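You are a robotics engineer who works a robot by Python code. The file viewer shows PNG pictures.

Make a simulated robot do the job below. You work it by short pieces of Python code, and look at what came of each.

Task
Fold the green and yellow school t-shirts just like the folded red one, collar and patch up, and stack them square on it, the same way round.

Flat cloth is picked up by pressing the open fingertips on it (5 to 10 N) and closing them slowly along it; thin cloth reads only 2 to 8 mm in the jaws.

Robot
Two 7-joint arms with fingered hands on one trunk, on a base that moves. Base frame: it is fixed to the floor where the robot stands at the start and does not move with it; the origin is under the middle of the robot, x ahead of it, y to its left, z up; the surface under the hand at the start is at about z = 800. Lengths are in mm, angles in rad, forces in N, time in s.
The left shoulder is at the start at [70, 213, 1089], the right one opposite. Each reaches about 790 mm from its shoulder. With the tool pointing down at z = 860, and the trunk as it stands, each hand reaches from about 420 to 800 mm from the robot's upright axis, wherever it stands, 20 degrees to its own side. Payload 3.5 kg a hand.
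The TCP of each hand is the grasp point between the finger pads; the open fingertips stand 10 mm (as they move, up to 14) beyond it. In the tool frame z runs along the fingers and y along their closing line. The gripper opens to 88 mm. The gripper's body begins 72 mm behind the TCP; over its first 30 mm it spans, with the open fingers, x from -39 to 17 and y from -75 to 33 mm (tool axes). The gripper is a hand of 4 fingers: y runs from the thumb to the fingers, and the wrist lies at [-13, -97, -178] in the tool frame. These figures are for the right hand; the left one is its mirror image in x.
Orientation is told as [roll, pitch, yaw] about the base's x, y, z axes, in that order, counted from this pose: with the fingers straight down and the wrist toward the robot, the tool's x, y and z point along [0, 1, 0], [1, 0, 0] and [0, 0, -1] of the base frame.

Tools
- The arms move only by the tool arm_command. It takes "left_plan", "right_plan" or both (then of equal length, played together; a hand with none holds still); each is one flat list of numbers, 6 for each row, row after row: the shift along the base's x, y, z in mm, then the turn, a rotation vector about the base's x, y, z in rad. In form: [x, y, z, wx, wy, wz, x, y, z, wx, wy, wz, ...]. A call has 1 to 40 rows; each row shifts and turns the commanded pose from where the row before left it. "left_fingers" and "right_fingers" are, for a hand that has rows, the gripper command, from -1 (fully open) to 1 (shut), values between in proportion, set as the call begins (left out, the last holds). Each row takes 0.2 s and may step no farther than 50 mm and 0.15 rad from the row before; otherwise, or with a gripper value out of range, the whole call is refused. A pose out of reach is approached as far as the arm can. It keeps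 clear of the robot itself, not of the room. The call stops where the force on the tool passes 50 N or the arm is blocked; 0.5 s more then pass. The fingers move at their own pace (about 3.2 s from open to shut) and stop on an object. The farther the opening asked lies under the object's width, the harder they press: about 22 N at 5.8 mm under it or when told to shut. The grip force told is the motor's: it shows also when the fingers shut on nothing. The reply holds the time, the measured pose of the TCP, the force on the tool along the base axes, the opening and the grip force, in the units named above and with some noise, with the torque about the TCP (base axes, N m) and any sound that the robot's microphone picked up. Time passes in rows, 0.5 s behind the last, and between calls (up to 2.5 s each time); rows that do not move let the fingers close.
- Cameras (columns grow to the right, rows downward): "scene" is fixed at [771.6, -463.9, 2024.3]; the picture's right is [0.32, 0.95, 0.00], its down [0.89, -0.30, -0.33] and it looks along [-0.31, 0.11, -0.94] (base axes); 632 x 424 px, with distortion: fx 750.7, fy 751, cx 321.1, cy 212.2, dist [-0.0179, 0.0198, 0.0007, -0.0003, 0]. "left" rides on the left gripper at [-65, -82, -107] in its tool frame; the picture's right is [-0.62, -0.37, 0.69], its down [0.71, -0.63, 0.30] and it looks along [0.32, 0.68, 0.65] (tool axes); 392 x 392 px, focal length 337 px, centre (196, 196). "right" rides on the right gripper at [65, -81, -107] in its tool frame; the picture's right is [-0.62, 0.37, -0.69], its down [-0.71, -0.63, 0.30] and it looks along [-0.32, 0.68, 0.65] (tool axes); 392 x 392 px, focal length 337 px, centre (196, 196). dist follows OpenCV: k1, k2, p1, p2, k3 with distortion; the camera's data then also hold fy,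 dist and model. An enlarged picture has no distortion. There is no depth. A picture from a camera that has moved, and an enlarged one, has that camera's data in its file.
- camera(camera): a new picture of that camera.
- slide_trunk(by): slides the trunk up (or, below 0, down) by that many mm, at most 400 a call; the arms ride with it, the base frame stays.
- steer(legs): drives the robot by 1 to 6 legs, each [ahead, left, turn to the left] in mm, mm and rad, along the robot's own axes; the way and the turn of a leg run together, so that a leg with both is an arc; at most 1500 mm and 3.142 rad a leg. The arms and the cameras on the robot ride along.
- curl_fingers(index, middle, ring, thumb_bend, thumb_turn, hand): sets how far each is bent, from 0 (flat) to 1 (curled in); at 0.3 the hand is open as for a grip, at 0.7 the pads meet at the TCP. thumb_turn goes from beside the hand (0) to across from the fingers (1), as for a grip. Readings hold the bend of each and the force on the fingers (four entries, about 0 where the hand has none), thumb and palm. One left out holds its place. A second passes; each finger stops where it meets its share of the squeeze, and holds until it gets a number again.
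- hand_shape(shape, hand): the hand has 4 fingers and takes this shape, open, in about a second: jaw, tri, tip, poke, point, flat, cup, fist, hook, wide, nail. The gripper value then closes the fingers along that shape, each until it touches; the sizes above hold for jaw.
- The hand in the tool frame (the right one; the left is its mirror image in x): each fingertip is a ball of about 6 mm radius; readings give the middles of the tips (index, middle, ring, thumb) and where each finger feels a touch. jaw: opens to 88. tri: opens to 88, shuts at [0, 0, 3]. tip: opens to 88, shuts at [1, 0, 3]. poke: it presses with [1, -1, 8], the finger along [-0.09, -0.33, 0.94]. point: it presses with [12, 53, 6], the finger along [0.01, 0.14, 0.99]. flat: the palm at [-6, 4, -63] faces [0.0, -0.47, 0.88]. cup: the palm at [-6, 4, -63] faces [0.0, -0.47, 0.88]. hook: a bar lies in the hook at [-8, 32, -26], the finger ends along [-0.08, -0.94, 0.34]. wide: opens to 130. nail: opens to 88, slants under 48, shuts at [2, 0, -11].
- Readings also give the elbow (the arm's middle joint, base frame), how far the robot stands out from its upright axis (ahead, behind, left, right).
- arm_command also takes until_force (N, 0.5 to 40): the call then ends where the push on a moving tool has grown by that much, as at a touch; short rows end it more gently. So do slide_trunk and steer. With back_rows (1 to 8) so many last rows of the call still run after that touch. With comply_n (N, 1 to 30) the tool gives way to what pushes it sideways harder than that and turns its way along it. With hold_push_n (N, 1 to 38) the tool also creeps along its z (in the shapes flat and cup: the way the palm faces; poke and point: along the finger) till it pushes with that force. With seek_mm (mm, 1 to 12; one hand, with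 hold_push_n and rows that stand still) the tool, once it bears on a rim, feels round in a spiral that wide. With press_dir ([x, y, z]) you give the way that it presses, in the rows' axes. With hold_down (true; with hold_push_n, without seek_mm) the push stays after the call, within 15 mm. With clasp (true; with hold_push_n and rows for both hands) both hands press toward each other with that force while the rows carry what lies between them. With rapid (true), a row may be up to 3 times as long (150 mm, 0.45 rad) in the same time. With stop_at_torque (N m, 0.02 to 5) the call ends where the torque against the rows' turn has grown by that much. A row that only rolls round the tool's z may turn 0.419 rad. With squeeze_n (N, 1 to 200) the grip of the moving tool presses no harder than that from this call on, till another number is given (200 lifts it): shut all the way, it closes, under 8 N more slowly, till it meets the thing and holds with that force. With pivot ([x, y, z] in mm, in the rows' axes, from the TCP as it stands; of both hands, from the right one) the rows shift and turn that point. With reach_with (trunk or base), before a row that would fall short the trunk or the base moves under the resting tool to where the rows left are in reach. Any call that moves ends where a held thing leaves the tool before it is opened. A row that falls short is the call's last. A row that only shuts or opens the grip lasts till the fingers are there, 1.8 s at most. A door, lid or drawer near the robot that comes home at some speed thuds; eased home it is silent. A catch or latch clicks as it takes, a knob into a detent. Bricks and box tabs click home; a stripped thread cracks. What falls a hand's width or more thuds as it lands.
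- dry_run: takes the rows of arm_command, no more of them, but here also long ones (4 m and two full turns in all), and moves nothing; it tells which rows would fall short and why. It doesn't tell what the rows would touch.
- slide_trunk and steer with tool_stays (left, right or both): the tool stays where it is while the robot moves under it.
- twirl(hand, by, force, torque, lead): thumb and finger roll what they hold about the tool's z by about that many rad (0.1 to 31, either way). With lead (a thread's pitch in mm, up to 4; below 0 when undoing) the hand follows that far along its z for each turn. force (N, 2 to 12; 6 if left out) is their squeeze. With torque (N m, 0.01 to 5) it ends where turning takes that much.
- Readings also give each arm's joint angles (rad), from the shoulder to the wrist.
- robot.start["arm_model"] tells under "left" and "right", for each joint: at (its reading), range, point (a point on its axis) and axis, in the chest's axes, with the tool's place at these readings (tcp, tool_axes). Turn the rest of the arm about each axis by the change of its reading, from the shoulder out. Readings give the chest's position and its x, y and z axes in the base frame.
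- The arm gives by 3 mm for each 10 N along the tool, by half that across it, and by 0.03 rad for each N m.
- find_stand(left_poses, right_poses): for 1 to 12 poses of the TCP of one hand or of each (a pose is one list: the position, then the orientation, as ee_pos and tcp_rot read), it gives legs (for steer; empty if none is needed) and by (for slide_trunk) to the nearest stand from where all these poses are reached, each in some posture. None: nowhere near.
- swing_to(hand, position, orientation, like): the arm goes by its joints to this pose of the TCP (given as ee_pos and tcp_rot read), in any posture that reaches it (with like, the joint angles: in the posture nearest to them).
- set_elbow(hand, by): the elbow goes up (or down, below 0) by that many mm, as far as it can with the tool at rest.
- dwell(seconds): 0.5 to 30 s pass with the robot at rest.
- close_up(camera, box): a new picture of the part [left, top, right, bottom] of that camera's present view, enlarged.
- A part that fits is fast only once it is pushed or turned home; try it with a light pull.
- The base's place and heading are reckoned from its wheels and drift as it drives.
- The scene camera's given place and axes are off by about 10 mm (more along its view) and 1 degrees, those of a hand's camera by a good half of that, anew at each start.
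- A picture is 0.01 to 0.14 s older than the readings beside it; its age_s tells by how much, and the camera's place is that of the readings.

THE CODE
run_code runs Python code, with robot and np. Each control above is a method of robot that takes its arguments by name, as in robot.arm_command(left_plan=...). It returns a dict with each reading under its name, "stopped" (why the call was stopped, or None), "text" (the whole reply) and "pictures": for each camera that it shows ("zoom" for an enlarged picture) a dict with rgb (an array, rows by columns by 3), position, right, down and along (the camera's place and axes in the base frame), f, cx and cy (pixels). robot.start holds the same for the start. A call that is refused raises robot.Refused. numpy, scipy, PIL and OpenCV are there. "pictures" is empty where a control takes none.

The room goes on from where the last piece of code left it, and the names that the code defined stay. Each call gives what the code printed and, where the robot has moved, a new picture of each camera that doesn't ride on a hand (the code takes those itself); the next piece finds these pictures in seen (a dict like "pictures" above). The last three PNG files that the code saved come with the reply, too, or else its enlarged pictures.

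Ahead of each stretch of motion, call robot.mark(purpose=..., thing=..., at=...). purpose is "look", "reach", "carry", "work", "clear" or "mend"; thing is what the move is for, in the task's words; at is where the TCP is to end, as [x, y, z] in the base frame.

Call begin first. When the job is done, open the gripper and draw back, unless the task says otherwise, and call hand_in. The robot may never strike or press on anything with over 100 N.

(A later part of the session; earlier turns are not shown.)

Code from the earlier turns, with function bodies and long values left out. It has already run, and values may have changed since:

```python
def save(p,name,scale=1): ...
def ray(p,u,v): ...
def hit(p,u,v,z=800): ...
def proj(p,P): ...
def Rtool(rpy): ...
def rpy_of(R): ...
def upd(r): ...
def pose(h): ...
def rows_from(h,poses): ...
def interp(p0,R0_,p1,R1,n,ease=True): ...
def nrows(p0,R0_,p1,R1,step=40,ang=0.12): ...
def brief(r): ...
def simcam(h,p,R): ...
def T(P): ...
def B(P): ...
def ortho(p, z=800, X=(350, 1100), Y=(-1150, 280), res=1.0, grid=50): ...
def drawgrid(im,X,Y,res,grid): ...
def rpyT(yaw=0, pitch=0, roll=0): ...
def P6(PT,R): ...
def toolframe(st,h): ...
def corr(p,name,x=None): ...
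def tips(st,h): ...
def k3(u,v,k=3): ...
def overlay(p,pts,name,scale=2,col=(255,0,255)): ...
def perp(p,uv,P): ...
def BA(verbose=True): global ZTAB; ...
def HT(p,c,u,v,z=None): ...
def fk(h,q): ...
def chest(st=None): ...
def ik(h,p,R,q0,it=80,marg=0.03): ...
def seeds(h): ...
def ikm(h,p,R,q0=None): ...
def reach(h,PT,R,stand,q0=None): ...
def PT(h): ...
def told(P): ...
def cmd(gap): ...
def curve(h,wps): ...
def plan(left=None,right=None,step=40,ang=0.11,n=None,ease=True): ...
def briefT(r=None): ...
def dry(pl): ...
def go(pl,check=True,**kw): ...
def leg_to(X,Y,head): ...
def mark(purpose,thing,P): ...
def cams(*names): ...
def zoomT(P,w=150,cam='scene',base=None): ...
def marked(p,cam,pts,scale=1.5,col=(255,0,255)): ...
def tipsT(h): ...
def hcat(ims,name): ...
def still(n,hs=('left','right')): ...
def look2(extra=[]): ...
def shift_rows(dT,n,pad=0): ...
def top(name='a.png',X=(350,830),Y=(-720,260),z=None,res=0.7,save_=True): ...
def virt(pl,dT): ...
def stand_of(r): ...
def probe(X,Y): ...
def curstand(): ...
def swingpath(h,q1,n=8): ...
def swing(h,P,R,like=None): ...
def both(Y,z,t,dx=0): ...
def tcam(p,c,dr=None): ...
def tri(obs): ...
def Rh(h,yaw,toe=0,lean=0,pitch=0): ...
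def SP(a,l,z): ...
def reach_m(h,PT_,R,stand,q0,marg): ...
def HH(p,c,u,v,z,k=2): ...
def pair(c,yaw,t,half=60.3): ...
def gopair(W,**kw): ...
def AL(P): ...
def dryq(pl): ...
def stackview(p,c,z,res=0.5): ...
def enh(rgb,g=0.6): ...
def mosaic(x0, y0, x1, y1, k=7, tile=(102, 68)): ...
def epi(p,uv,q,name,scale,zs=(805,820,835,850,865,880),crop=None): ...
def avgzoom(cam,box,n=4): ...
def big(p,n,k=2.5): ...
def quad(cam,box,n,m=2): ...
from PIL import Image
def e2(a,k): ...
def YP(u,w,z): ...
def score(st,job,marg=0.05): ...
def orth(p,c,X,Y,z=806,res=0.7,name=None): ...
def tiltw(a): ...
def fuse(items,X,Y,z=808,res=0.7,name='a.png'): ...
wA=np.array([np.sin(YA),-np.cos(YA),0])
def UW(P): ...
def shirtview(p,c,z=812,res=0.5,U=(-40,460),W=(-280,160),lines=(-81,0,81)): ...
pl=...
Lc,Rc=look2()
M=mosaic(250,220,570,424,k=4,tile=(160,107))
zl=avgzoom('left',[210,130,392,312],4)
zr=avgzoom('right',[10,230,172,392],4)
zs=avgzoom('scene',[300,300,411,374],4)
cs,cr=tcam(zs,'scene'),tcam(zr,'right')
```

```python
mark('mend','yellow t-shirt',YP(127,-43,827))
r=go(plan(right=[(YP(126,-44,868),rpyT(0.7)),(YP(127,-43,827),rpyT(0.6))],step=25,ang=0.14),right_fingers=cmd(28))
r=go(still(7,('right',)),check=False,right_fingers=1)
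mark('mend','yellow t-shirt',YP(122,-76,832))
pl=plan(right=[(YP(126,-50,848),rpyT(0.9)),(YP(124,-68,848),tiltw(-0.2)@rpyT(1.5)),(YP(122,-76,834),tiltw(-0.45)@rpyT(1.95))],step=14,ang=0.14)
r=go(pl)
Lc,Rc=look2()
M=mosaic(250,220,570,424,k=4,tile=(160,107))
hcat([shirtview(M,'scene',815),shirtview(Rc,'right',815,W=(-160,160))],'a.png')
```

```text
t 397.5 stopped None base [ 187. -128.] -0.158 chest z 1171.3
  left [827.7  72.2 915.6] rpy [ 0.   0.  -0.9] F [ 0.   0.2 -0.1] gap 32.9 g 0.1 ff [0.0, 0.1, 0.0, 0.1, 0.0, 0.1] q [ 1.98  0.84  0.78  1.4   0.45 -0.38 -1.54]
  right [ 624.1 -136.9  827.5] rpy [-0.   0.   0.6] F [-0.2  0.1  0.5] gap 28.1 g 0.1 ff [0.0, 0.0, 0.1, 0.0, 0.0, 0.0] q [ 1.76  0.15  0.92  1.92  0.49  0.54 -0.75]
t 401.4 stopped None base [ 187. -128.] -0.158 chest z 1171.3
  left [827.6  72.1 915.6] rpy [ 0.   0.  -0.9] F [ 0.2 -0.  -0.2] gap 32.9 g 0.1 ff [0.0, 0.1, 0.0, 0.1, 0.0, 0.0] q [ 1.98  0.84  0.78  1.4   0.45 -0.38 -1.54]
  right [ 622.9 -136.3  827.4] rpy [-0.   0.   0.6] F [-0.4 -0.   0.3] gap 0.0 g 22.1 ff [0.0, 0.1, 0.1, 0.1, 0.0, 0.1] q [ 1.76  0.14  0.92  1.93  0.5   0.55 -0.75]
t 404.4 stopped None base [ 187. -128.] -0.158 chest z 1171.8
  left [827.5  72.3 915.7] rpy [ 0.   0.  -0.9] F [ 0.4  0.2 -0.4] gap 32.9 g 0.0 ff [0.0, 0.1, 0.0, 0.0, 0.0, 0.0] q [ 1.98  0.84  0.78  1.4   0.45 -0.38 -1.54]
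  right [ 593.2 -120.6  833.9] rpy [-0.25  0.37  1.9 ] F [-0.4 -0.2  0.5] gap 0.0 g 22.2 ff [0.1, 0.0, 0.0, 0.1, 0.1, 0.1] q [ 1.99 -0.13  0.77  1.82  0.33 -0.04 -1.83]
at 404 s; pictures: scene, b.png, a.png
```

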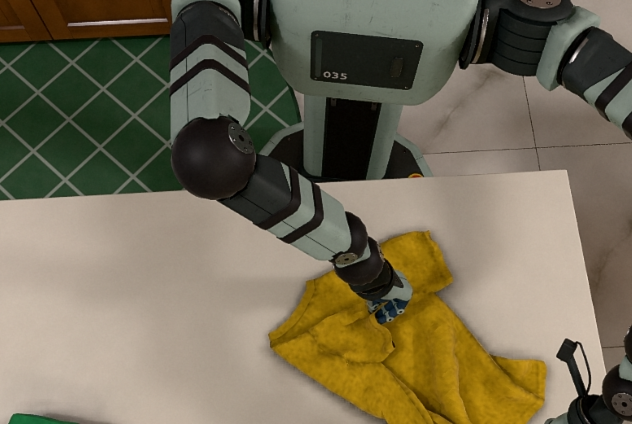

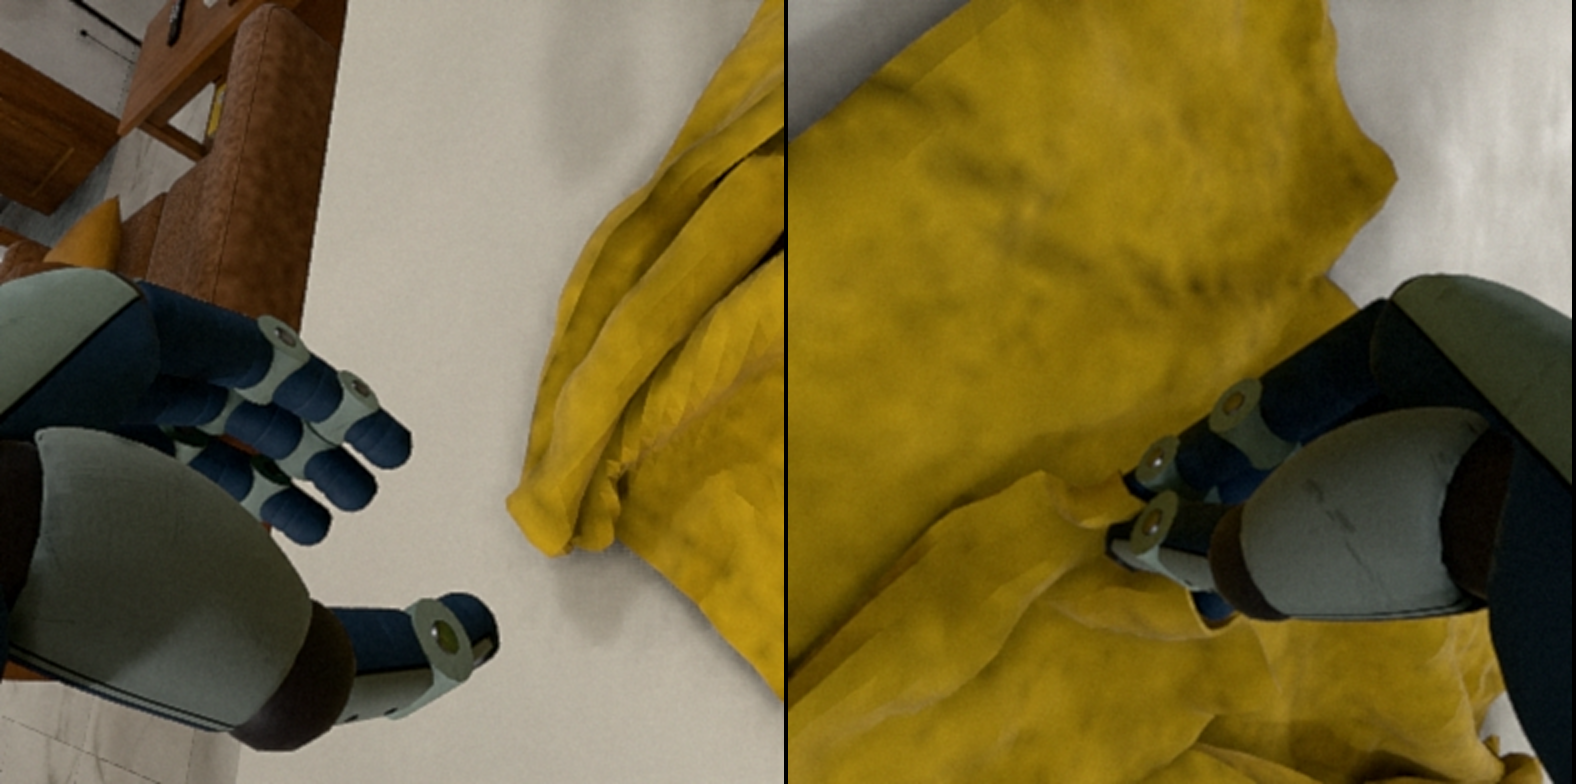

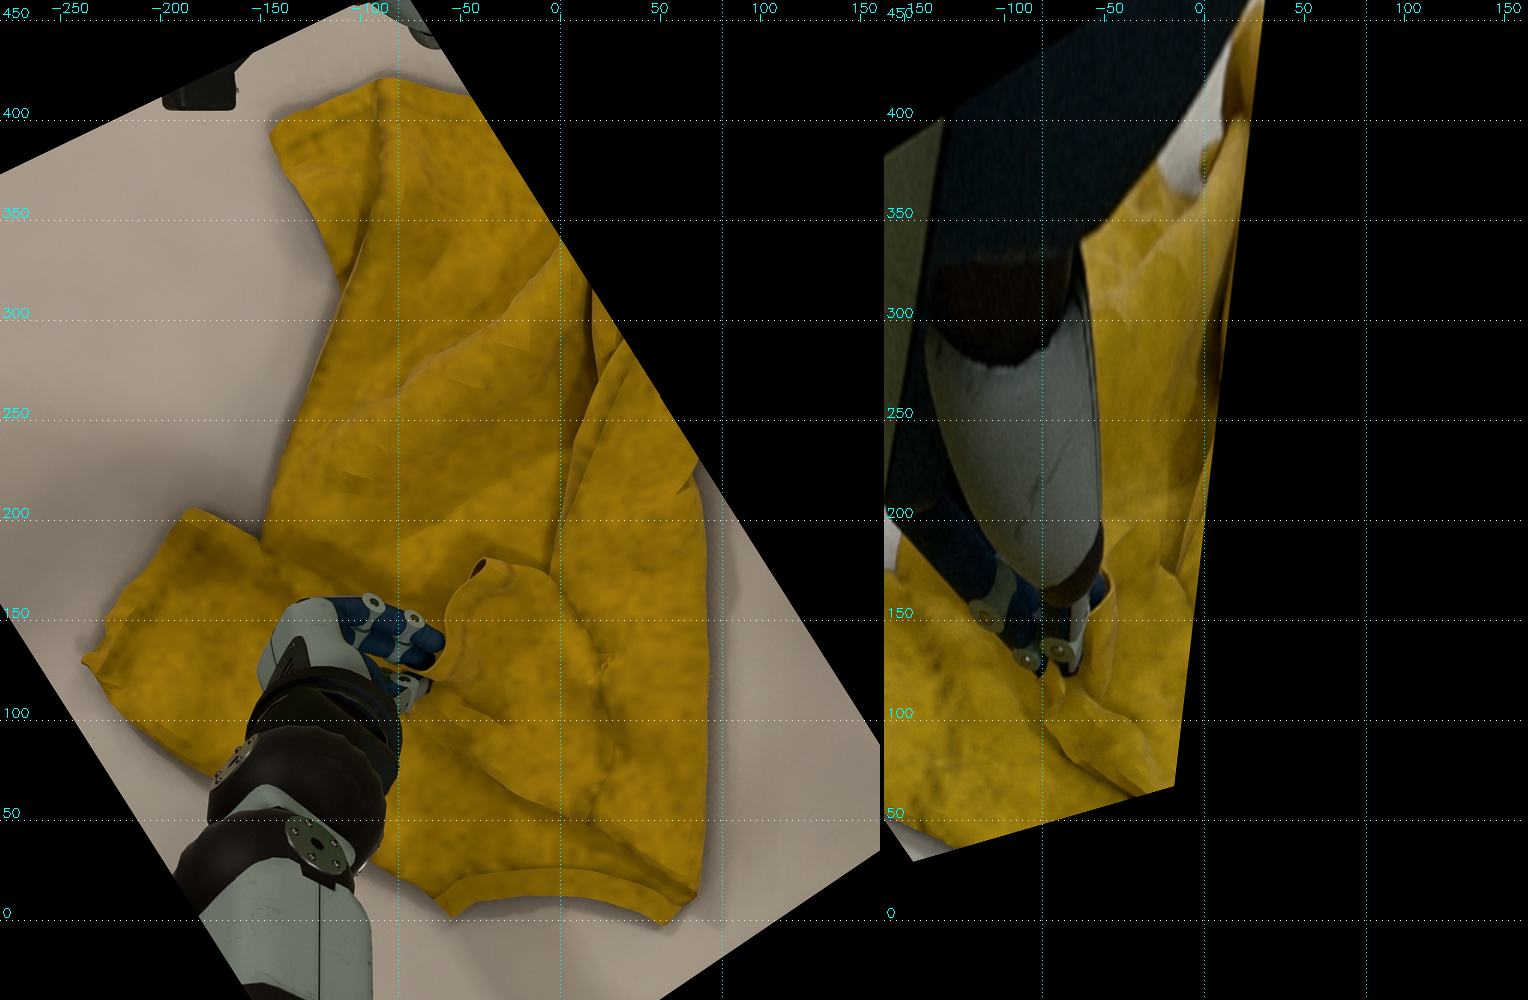

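```python
mark('clear','yellow t-shirt',YP(135,-80,905))
r=go({'right_plan':shift_rows(-7*wA+[0,0,2],4,1)},check=False,right_fingers=cmd(30))
r=go(plan(right=[(YP(124,-92,865),tiltw(-0.35)@rpyT(1.85)),(YP(150,-20,915),rpyT(1.0))],left=[((790,60,915),None),((700,10,910),rpyT(-0.9))],step=35,ang=0.14))
Lc,Rc=look2()
S=top()
```

```text
t 405.7 stopped None base [ 187. -128.] -0.158 chest z 1171.8
  left [827.6  72.2 915.6] rpy [ 0.   0.  -0.9] F [ 0.1  0.2 -0.3] gap 32.9 g 0.1 ff [0.0, 0.1, 0.0, 0.0, 0.1, 0.0] q [ 1.98  0.84  0.78  1.4   0.45 -0.38 -1.54]
  right [ 587.2 -116.5  835.7] rpy [-0.25  0.37  1.9 ] F [-0.4 -0.1  0.4] gap 30.6 g 0.0 ff [0.1, 0.0, 0.0, 0.0, 0.0, 0.0] q [ 2.   -0.14  0.78  1.84  0.34 -0.03 -1.81]
t 408.8 stopped None base [ 187. -128.] -0.158 chest z 1172.5
  left [699.8   9.3 910.1] rpy [ 0.   0.  -0.9] F [0.1 0.4 0. ] gap 32.9 g 0.1 ff [0.0, 0.0, 0.0, 0.0, 0.0, 0.1] q [ 2.08  1.02  0.8   2.05  0.54  0.07 -1.37]
  right [ 655.3 -131.   915.1] rpy [0.   0.   1.01] F [-0.3  0.2  0.4] gap 31.3 g 0.0 ff [0.1, 0.0, 0.1, 0.0, 0.1, 0.0] q [ 1.98  0.22  0.94  1.83  0.36  0.04 -1.11]
at 409 s; pictures: scene, b.png, a.png
```

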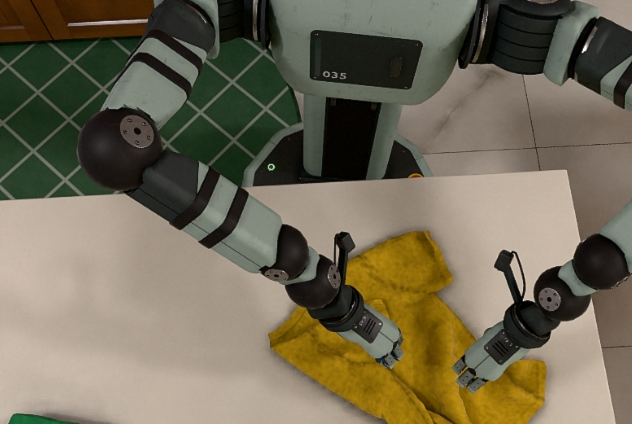

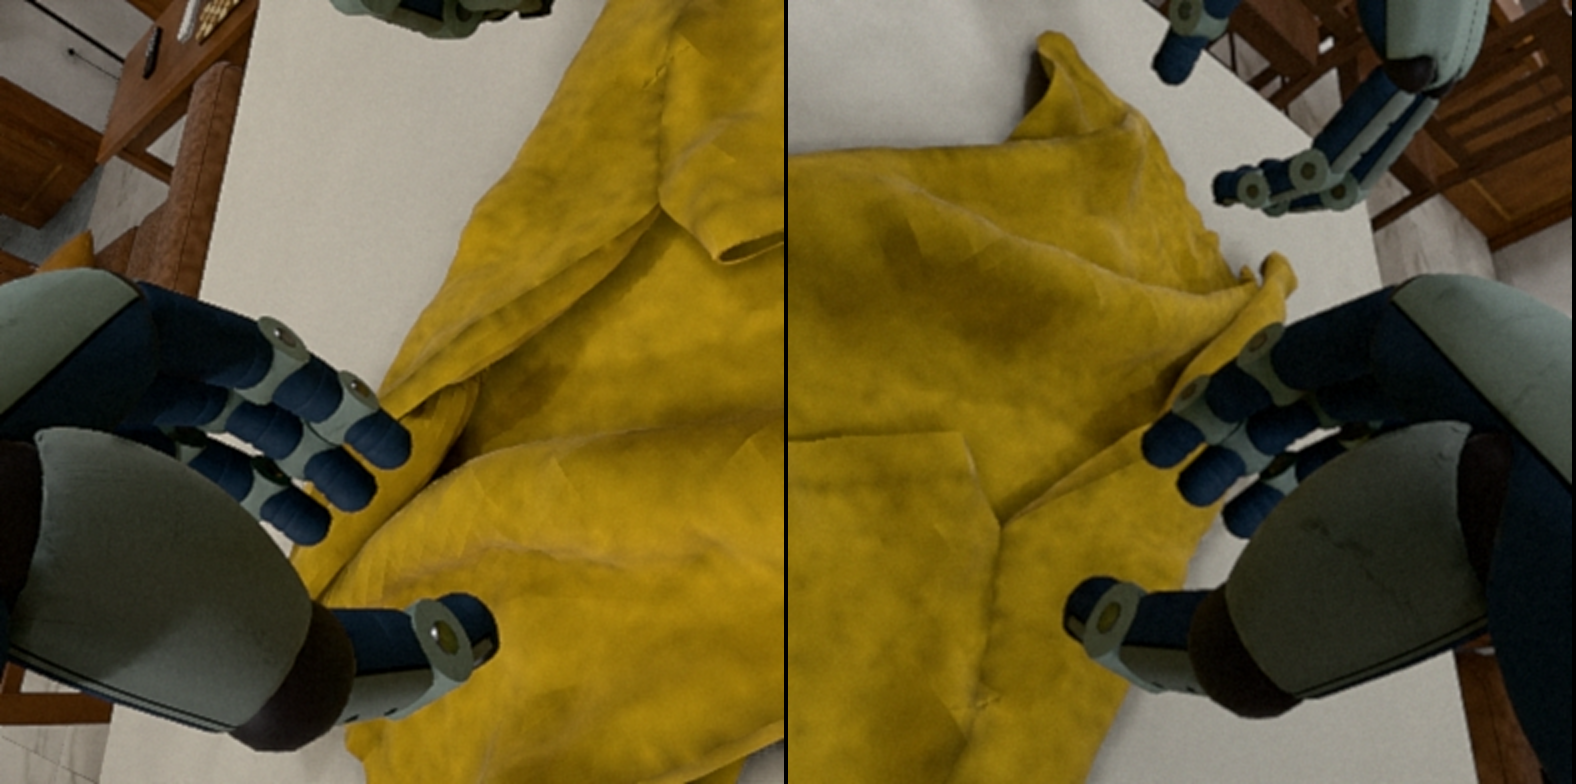

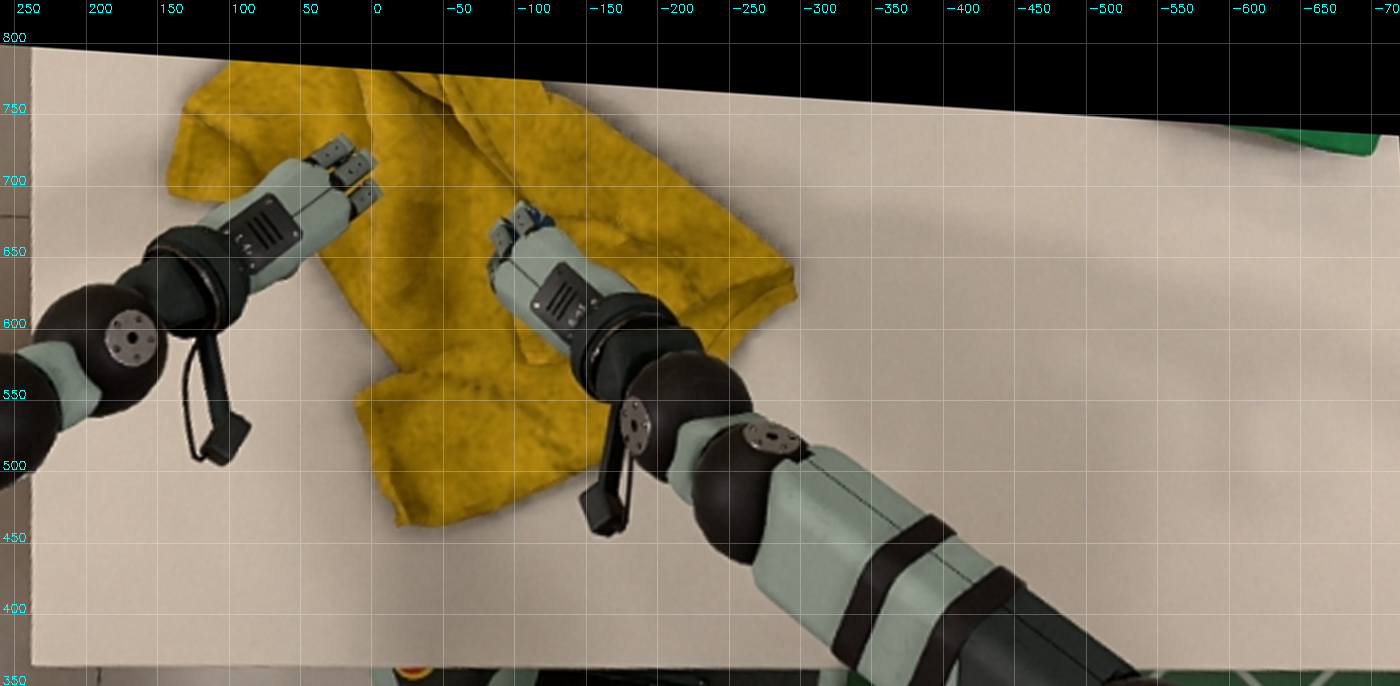

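```python
mark('reach','yellow t-shirt',(712,59,915))
r=upd(robot.steer(legs=[leg_to(262,-45,0.04)]));briefT(r)
for yw in (-2.2,-2.0,-1.8):
    pl=plan(left=[((825,140,885),rpyT(yw))],right=[((800,-60,905),rpyT(0.6))],step=40,ang=0.14);ok=dryq(pl);print(yw,ok)
    if ok[0]: break
mark('look','yellow t-shirt',(825,140,885))
r=go(pl)
Lc,Rc=look2()
```

```text
t 410.5 stopped None base [261. -48.] 0.049 chest z 1170.9
  left [736.1 196.  907.8] rpy [-0.   0.  -0.7] F [ 0.2  0.3 -0.3] gap 32.9 g 0.0 ff [0.1, 0.0, 0.0, 0.1, 0.0, 0.0] q [ 2.06  1.02  0.79  1.98  0.51  0.01 -1.4 ]
  right [721.3  49.8 912.5] rpy [-0.    0.01  1.21] F [-0.5  0.2  0.6] gap 31.3 g 0.1 ff [0.0, 0.0, 0.1, 0.0, 0.0, 0.0] q [ 1.95  0.18  0.94  1.75  0.37 -0.   -1.11]
-2.2 (True, 'every row is in reach')
t 414.3 stopped None base [261. -48.] 0.047 chest z 1171.8
  left [825.9 137.6 885.6] rpy [ 0.01  0.   -2.2 ] F [-0.7  0.1 -0.3] gap 32.9 g 0.1 ff [0.0, 0.1, 0.0, 0.0, 0.0, 0.0] q [ 1.66  0.16  0.49  0.6   0.09 -1.5  -2.34]
  right [799.2 -60.8 906.6] rpy [ 0.  -0.   0.6] F [0.2 0.2 0.4] gap 31.3 g 0.1 ff [0.0, 0.0, 0.0, 0.1, 0.0, 0.0] q [ 1.96  0.36  0.88  1.77  0.53  0.22 -0.76]
at 414 s; pictures: scene, b.png
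```

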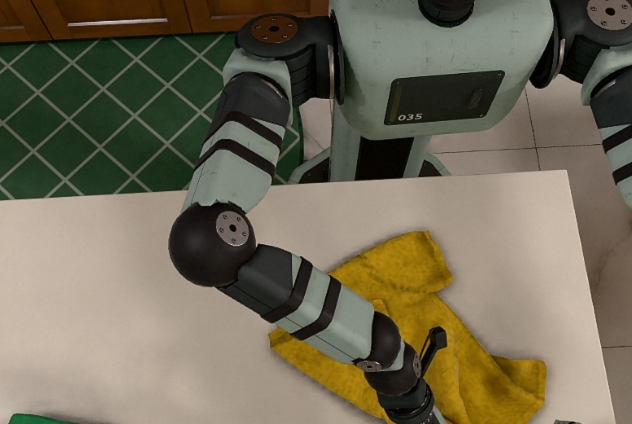

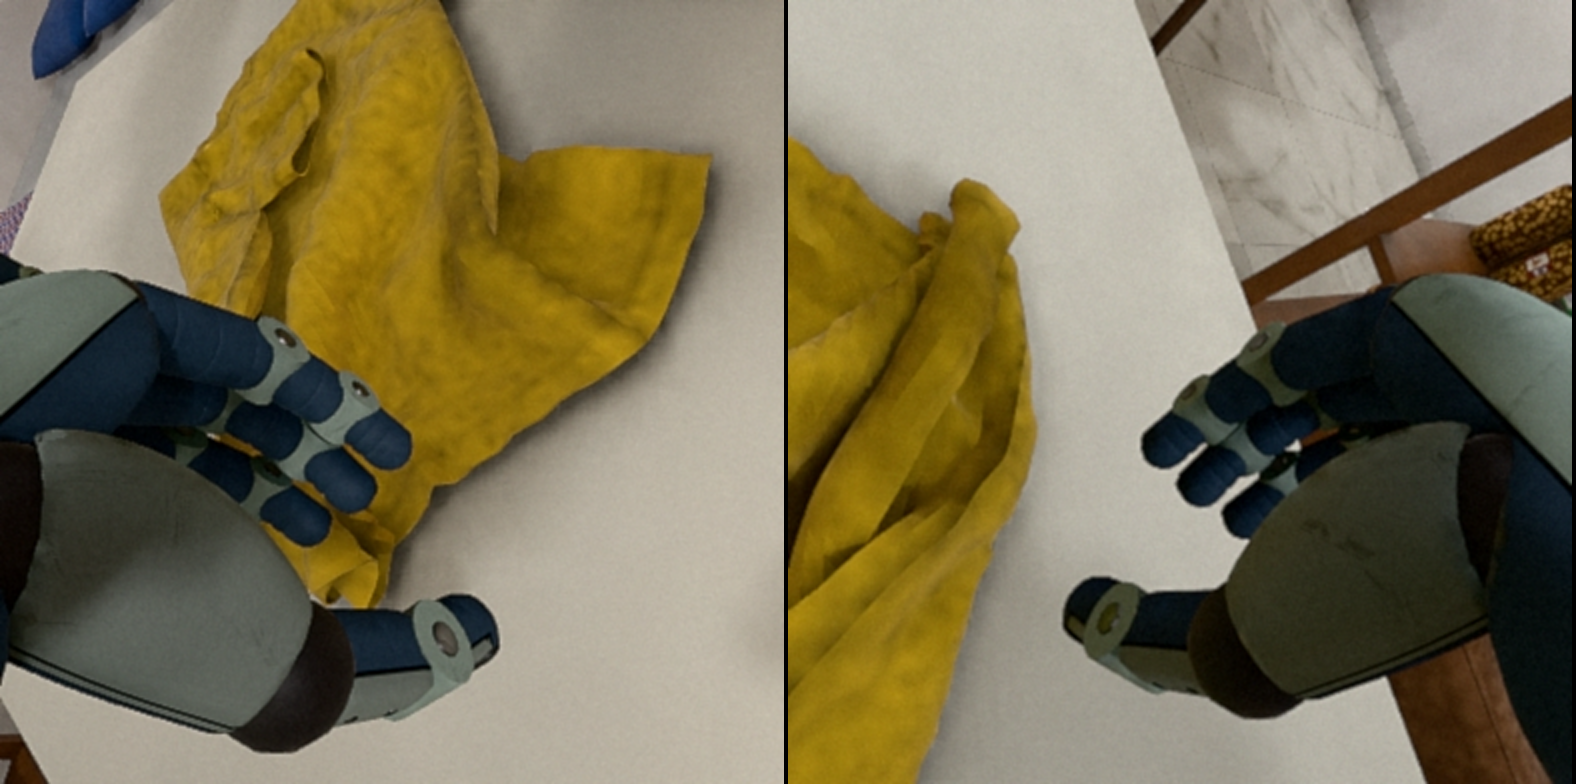

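```python
zl=avgzoom('left',[135,235,215,315],6);Image.fromarray(e2(zl['rgb'],3)).save('c.png')
zr=avgzoom('right',[0,80,200,280],4);Image.fromarray(e2(zr['rgb'],3)).save('b.png')
```

```text
at 414 s; pictures: c.png, b.png
```

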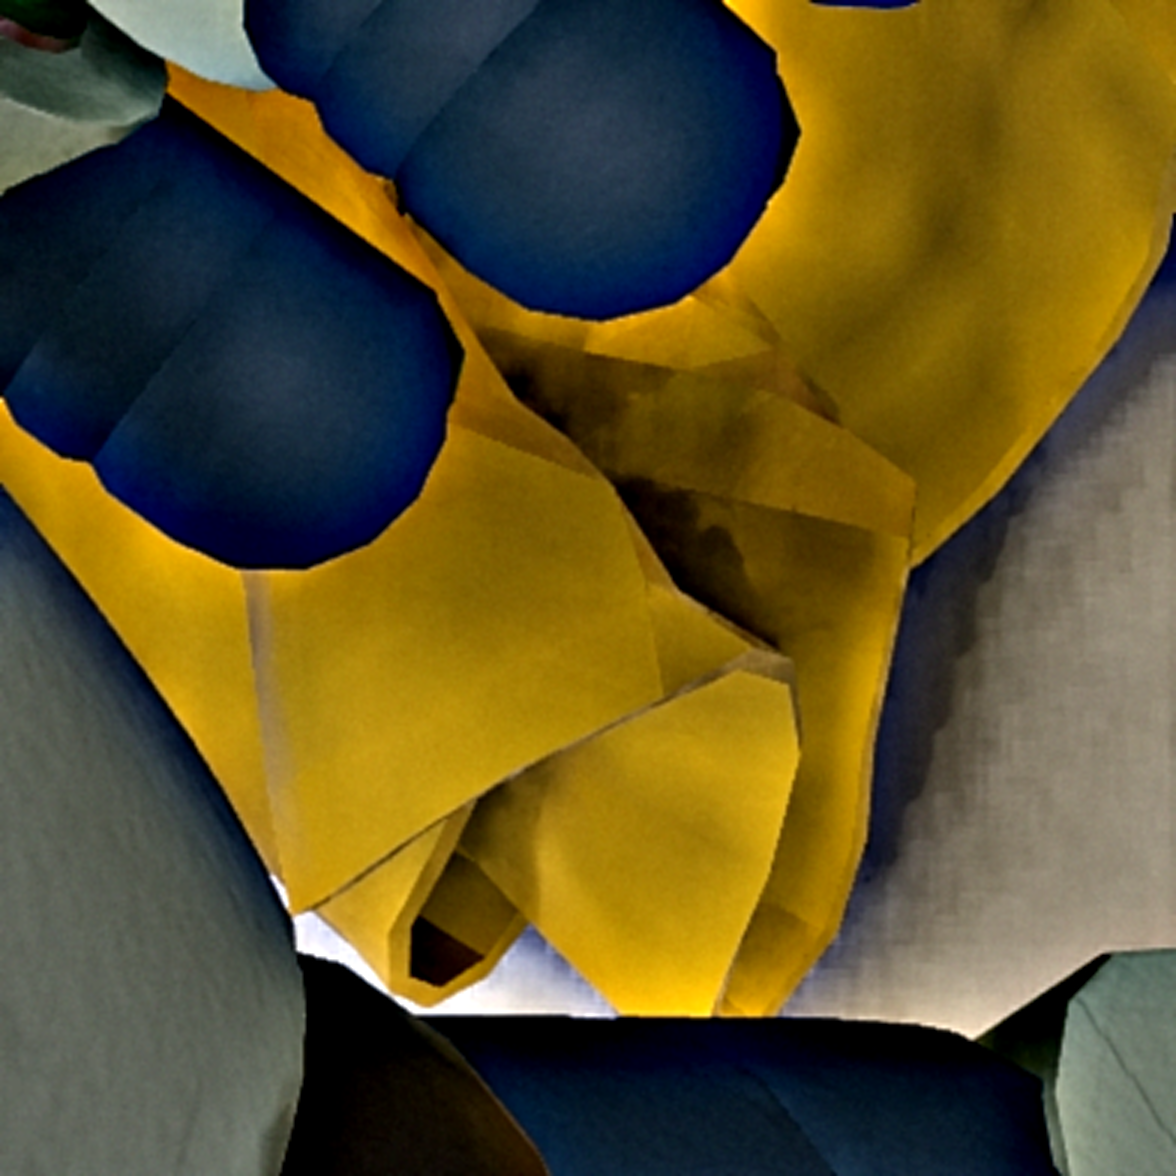

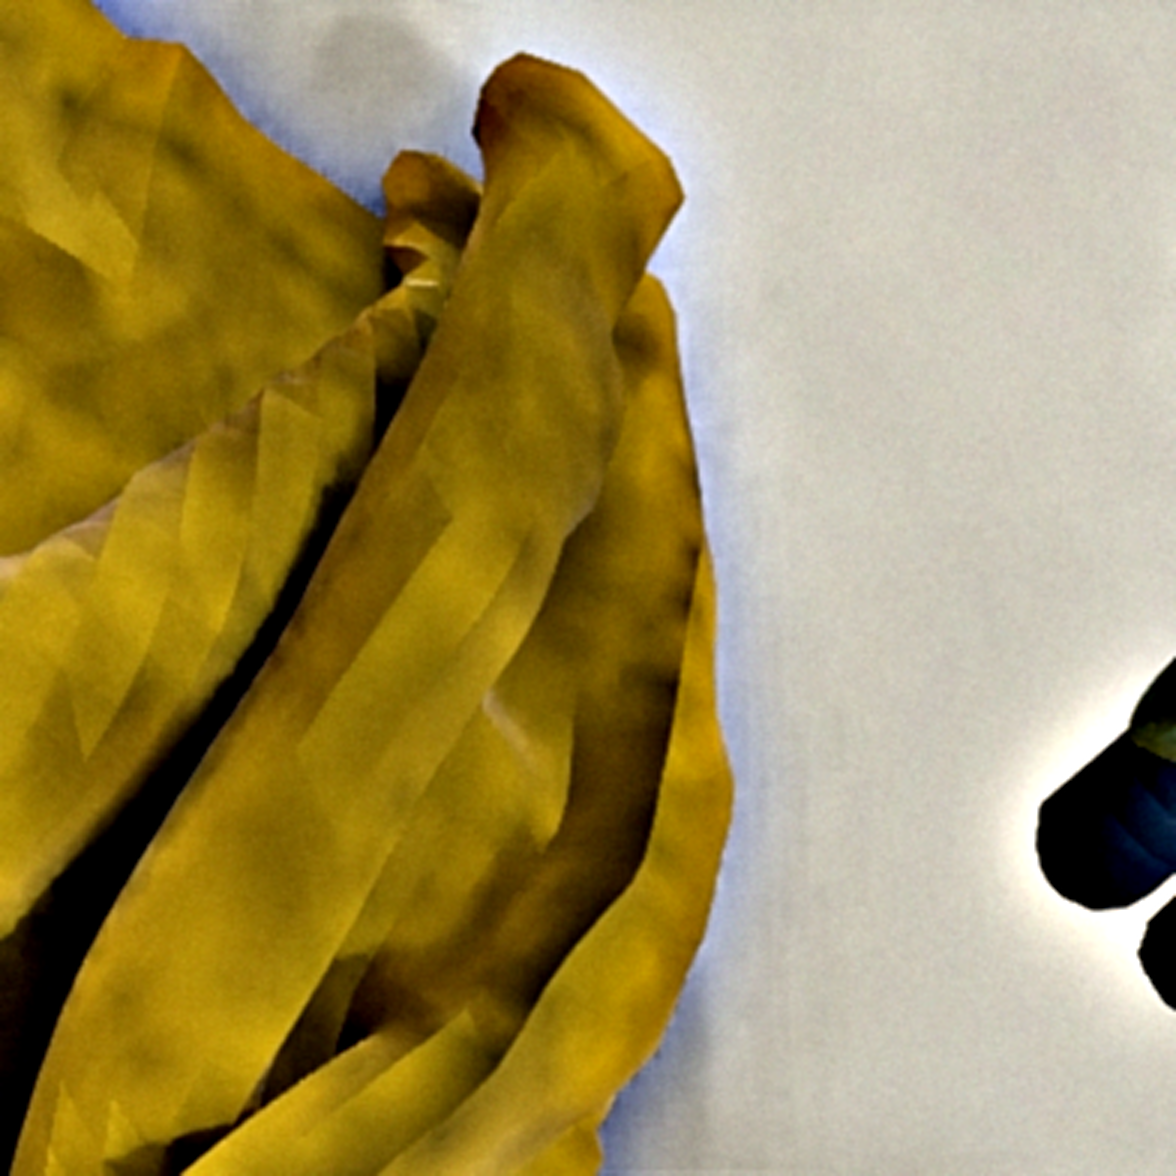

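```python
cl,cr=tcam(zl,'left'),tcam(zr,'right')
for nm,a,b in [('HL',(430,1000),(655,278)),('roll',(295,912),(683,200)),('roll2',(790,660),(485,100))]:
    p,e=tri([(cl,k3(*a,3)),(cr,k3(*b,3))]);print(nm,p,e,UW(p))
for uv in [(655,278),(690,430),(715,600),(732,790),(615,345),(595,500),(540,620),(650,850),(600,1120)]:
    print(uv,HH(zr,'right',*uv,806,3).round(),HH(zr,'right',*uv,820,3).round(),UW(HH(zr,'right',*uv,810,3)))
print([ (HH(Lc,'left',*uv,806).round()) for uv in [(711,155),(650,340),(560,147),(500,155)]])
print(T(hit(corr(seen['scene'],'scene'),545,361,806)).round())
```

```text
HL [862.   47.8 815.3] [5.3, 5.3] [416.2  42.4 815.3]
roll [858.2  51.9 829.2] [4.6, 4.7] [417.3  37.  829.2]
roll2 [839.8  69.1 819.5] [4.2, 4.0] [420.4  12.  819.5]
(655, 278) [863.  52. 806.] [852.  45. 820.] [416.9  38.9 810. ]
(690, 430) [861.  30. 806.] [850.  24. 820.] [397.9  50.4 810. ]
(715, 600) [856.   6. 806.] [846.   2. 820.] [376.1  60.9 810. ]
(732, 790) [850. -20. 806.] [840. -22. 820.] [352.2  70.7 810. ]
(615, 345) [853.  42. 806.] [842.  36. 820.] [403.3  37.  810. ]
(595, 500) [843.  21. 806.] [833.  16. 820.] [380.3  41.4 810. ]
(540, 620) [830.   6. 806.] [821.   2. 820.] [360.9  40.  810. ]
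(650, 850) [836. -25. 806.] [826. -27. 820.] [339.7  62.4 810. ]
(600, 1120) [819. -55. 806.] [811. -55. 820.] [306.7  66.  810. ]
[array([692., 144., 806.]), array([753., 139., 806.]), array([677.,  84., 806.]), array([675.,  54., 806.])]
[694. 144. 806.]
at 414 s; pictures: none, as the robot has not moved
```

```python
mark('mend','yellow t-shirt',(845,22,812))
pl=plan(left=[((760,140,885),rpyT(-1.3)),((700,126,860),rpyT(-0.45)),((700,126,819),rpyT(-0.35))],right=[((835,-10,885),rpyT(0.15)),((854,21,855),rpyT(-0.08)),((854,22,819),rpyT(-0.1))],step=30,ang=0.14)
r=go(pl,left_fingers=cmd(26),right_fingers=cmd(20))
Lc,Rc=look2()
```

```text
t 418.7 stopped None base [261. -48.] 0.049 chest z 1170.3
  left [698.7 128.9 820.5] rpy [ 0.    0.   -0.35] F [-0.2  0.1 -0.5] gap 23.0 g 0.0 ff [0.1, 0.1, 0.0, 0.0, 0.0, 0.0] q [ 1.74  0.81  0.84  2.12  0.44  0.63 -0.99]
  right [854.1  22.2 819.7] rpy [-0.   0.  -0.1] F [-0.4  0.2  0.5] gap 20.9 g 0.1 ff [0.0, 0.0, 0.0, 0.0, 0.1, 0.0] q [ 1.61 -0.24  0.91  0.97  0.94  0.25 -0.11]
at 419 s; pictures: scene, b.png
```

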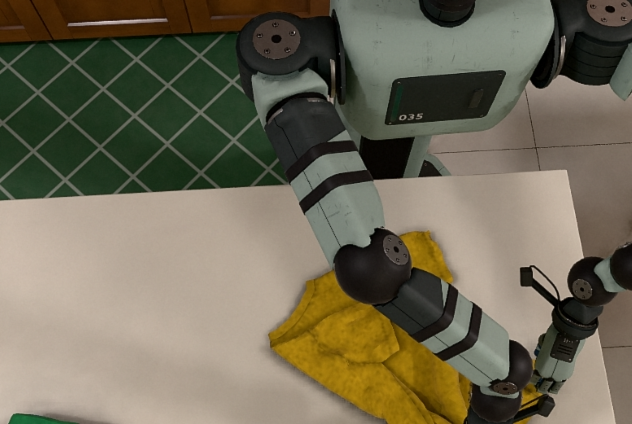

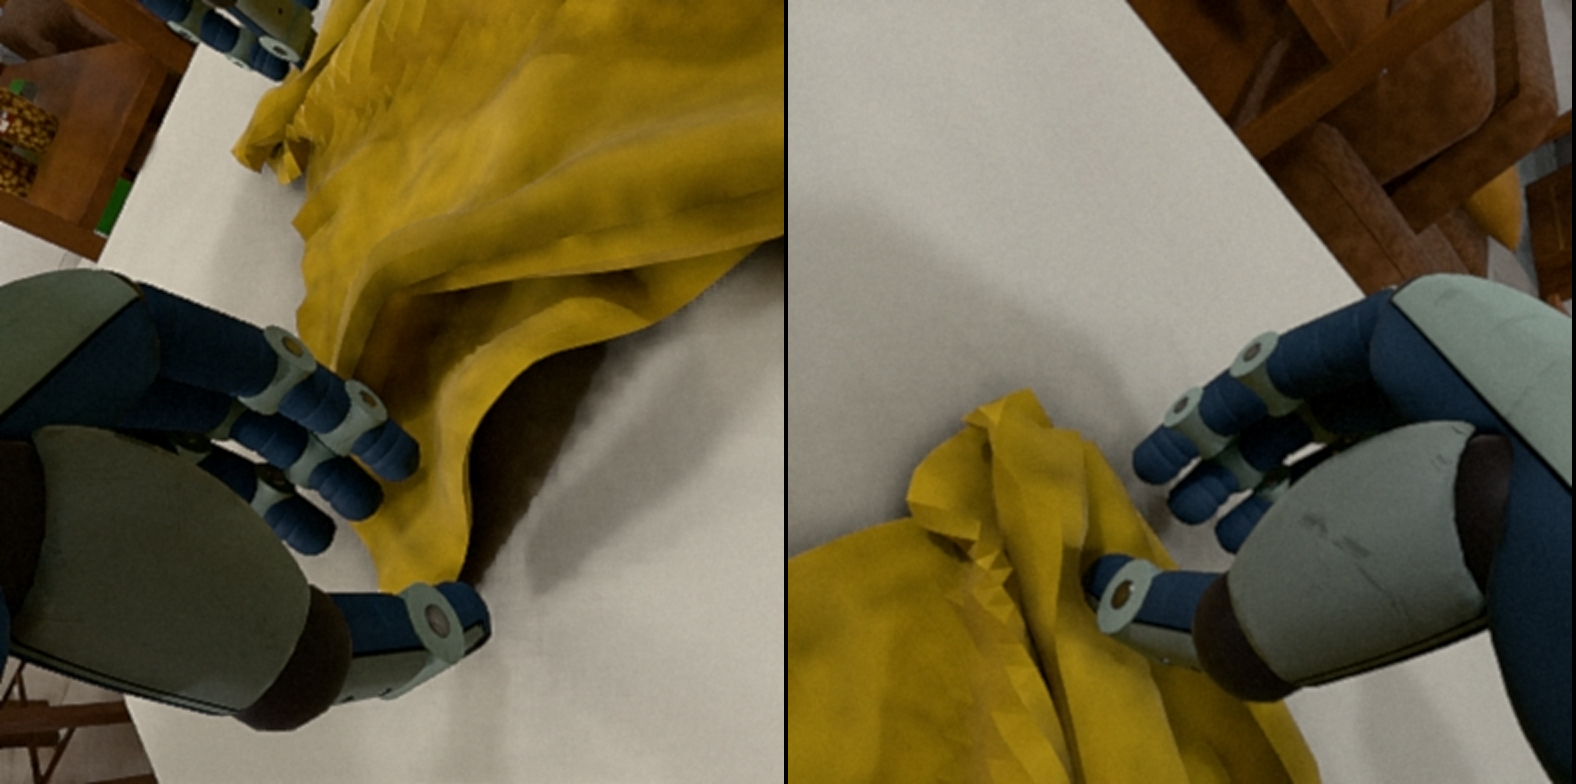

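```python
r=go({'left_plan':shift_rows((2,-1,0),3,3),'right_plan':shift_rows((2,0,0),3,3)},check=False,hold_push_n=7)
r=go({'left_plan':shift_rows((5,-2,0),3,5),'right_plan':shift_rows((-6,1,0),3,5)},check=False,hold_push_n=7,left_fingers=1,right_fingers=1)
print(UW(PT('left')),UW(PT('right')))
mark('mend','yellow t-shirt',YP(396,118,840))
r=go(plan(left=[(PT('left')+[0,2,16],None),(YP(408,-140,834),rpyT(-0.6))],right=[(PT('right')+[6,-3,16],None),(YP(398,118,838),rpyT(-0.15))],step=16))
Lc,Rc=look2()
S=top()
```

```text
t 420.4 stopped None base [261. -48.] 0.049 chest z 1170.6
  left [701.7 126.8 811.4] rpy [-0.   -0.01 -0.35] F [-1.4  0.3  7.2] gap 24.8 g 0.0 ff [0.1, 0.1, 0.0, 0.0, 0.0, 0.0] q [ 1.7   0.79  0.83  2.09  0.4   0.64 -1.02]
  right [855.8  22.5 813.6] rpy [-0.   0.  -0.1] F [-0.8  0.3  7.2] gap 19.1 g 0.0 ff [0.0, 0.1, 0.0, 0.0, 0.0, 0.0] q [ 1.59 -0.26  0.9   0.92  0.92  0.24 -0.13]
t 422.5 stopped None base [261. -48.] 0.049 chest z 1170.5
  left [707.7 123.9 812. ] rpy [-0.   -0.01 -0.35] F [ 0.3 -1.5  7.4] gap 0.0 g 21.3 ff [0.0, 0.0, 0.0, 0.0, 0.0, 0.0] q [ 1.71  0.78  0.84  2.07  0.4   0.62 -1.  ]
  right [849.8  23.7 813.9] rpy [-0.   0.  -0.1] F [-1.1  0.5  6.6] gap 0.0 g 21.8 ff [0.0, 0.1, 0.0, 0.1, 0.0, 0.0] q [ 1.6  -0.25  0.9   0.96  0.93  0.26 -0.11]
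[ 387.1 -127.1  812. ] [389.6  46.8 813.9]
t 424.5 stopped None base [261. -48.] 0.049 chest z 1170.5
  left [708.5 150.  829.9] rpy [ 0.   0.  -0.6] F [ 1.3 -1.4 -0.4] gap 0.0 g 21.6 ff [0.0, 0.0, 0.0, 0.0, 0.0, 0.1] q [ 1.81  0.91  0.78  2.05  0.34  0.34 -1.33]
  right [913.3 -10.9 834.8] rpy [ 0.   -0.   -0.15] F [-1.7  1.3  0.2] gap 0.0 g 21.9 ff [0.0, 0.0, 0.0, 0.0, 0.0, 0.1] q [ 1.57 -0.26  0.84  0.66  0.88  0.07 -0.26]
at 425 s; pictures: scene, b.png, a.png
```

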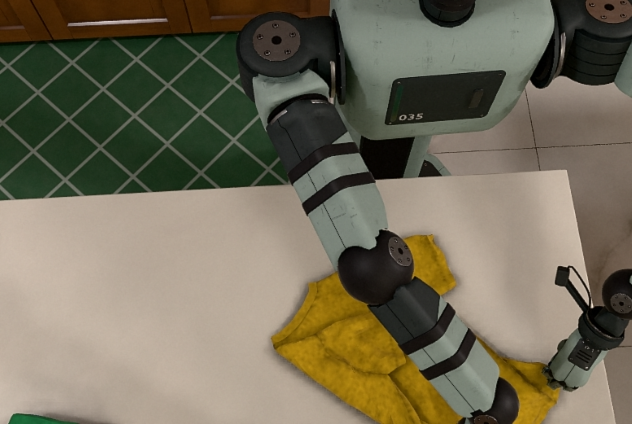

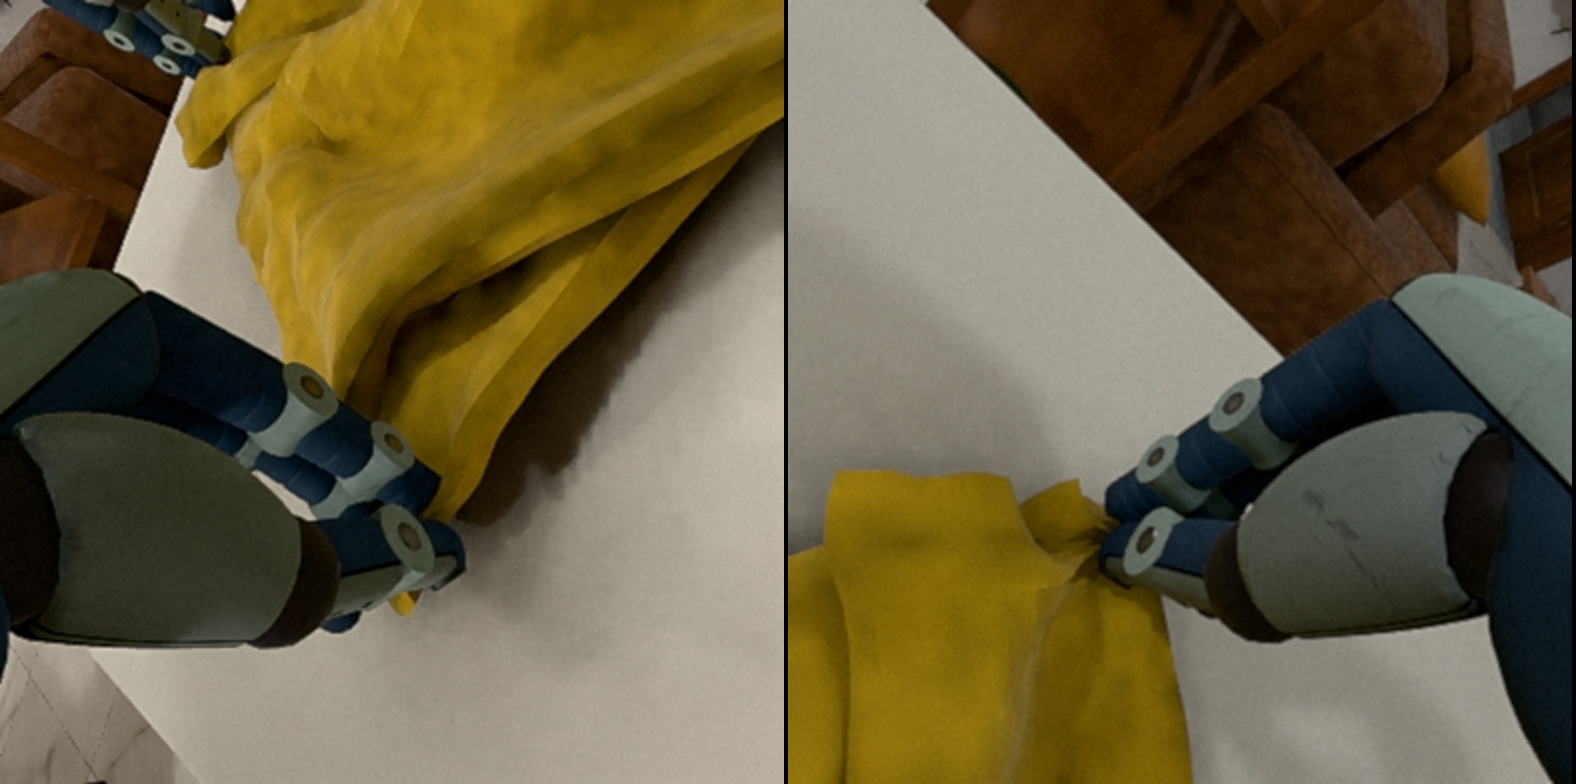

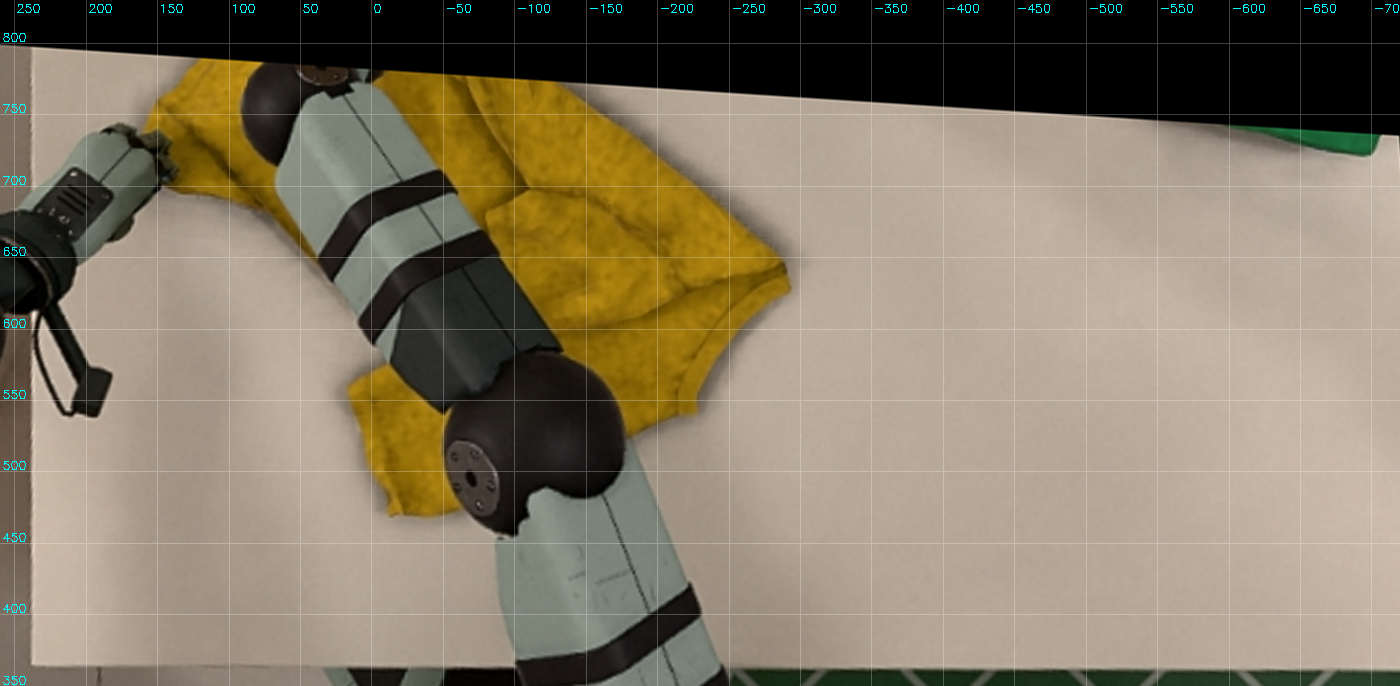

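```python
zl=avgzoom('left',[80,0,300,220],4);Image.fromarray(e2(zl['rgb'],3)).save('c.png')
zr=avgzoom('right',[0,200,192,392],4);Image.fromarray(e2(zr['rgb'],3)).save('b.png')
zs=avgzoom('scene',[480,340,606,424],4);Image.fromarray(e2(zs['rgb'],2)).save('a.png')
```

```text
at 425 s; pictures: c.png, b.png, a.png
```

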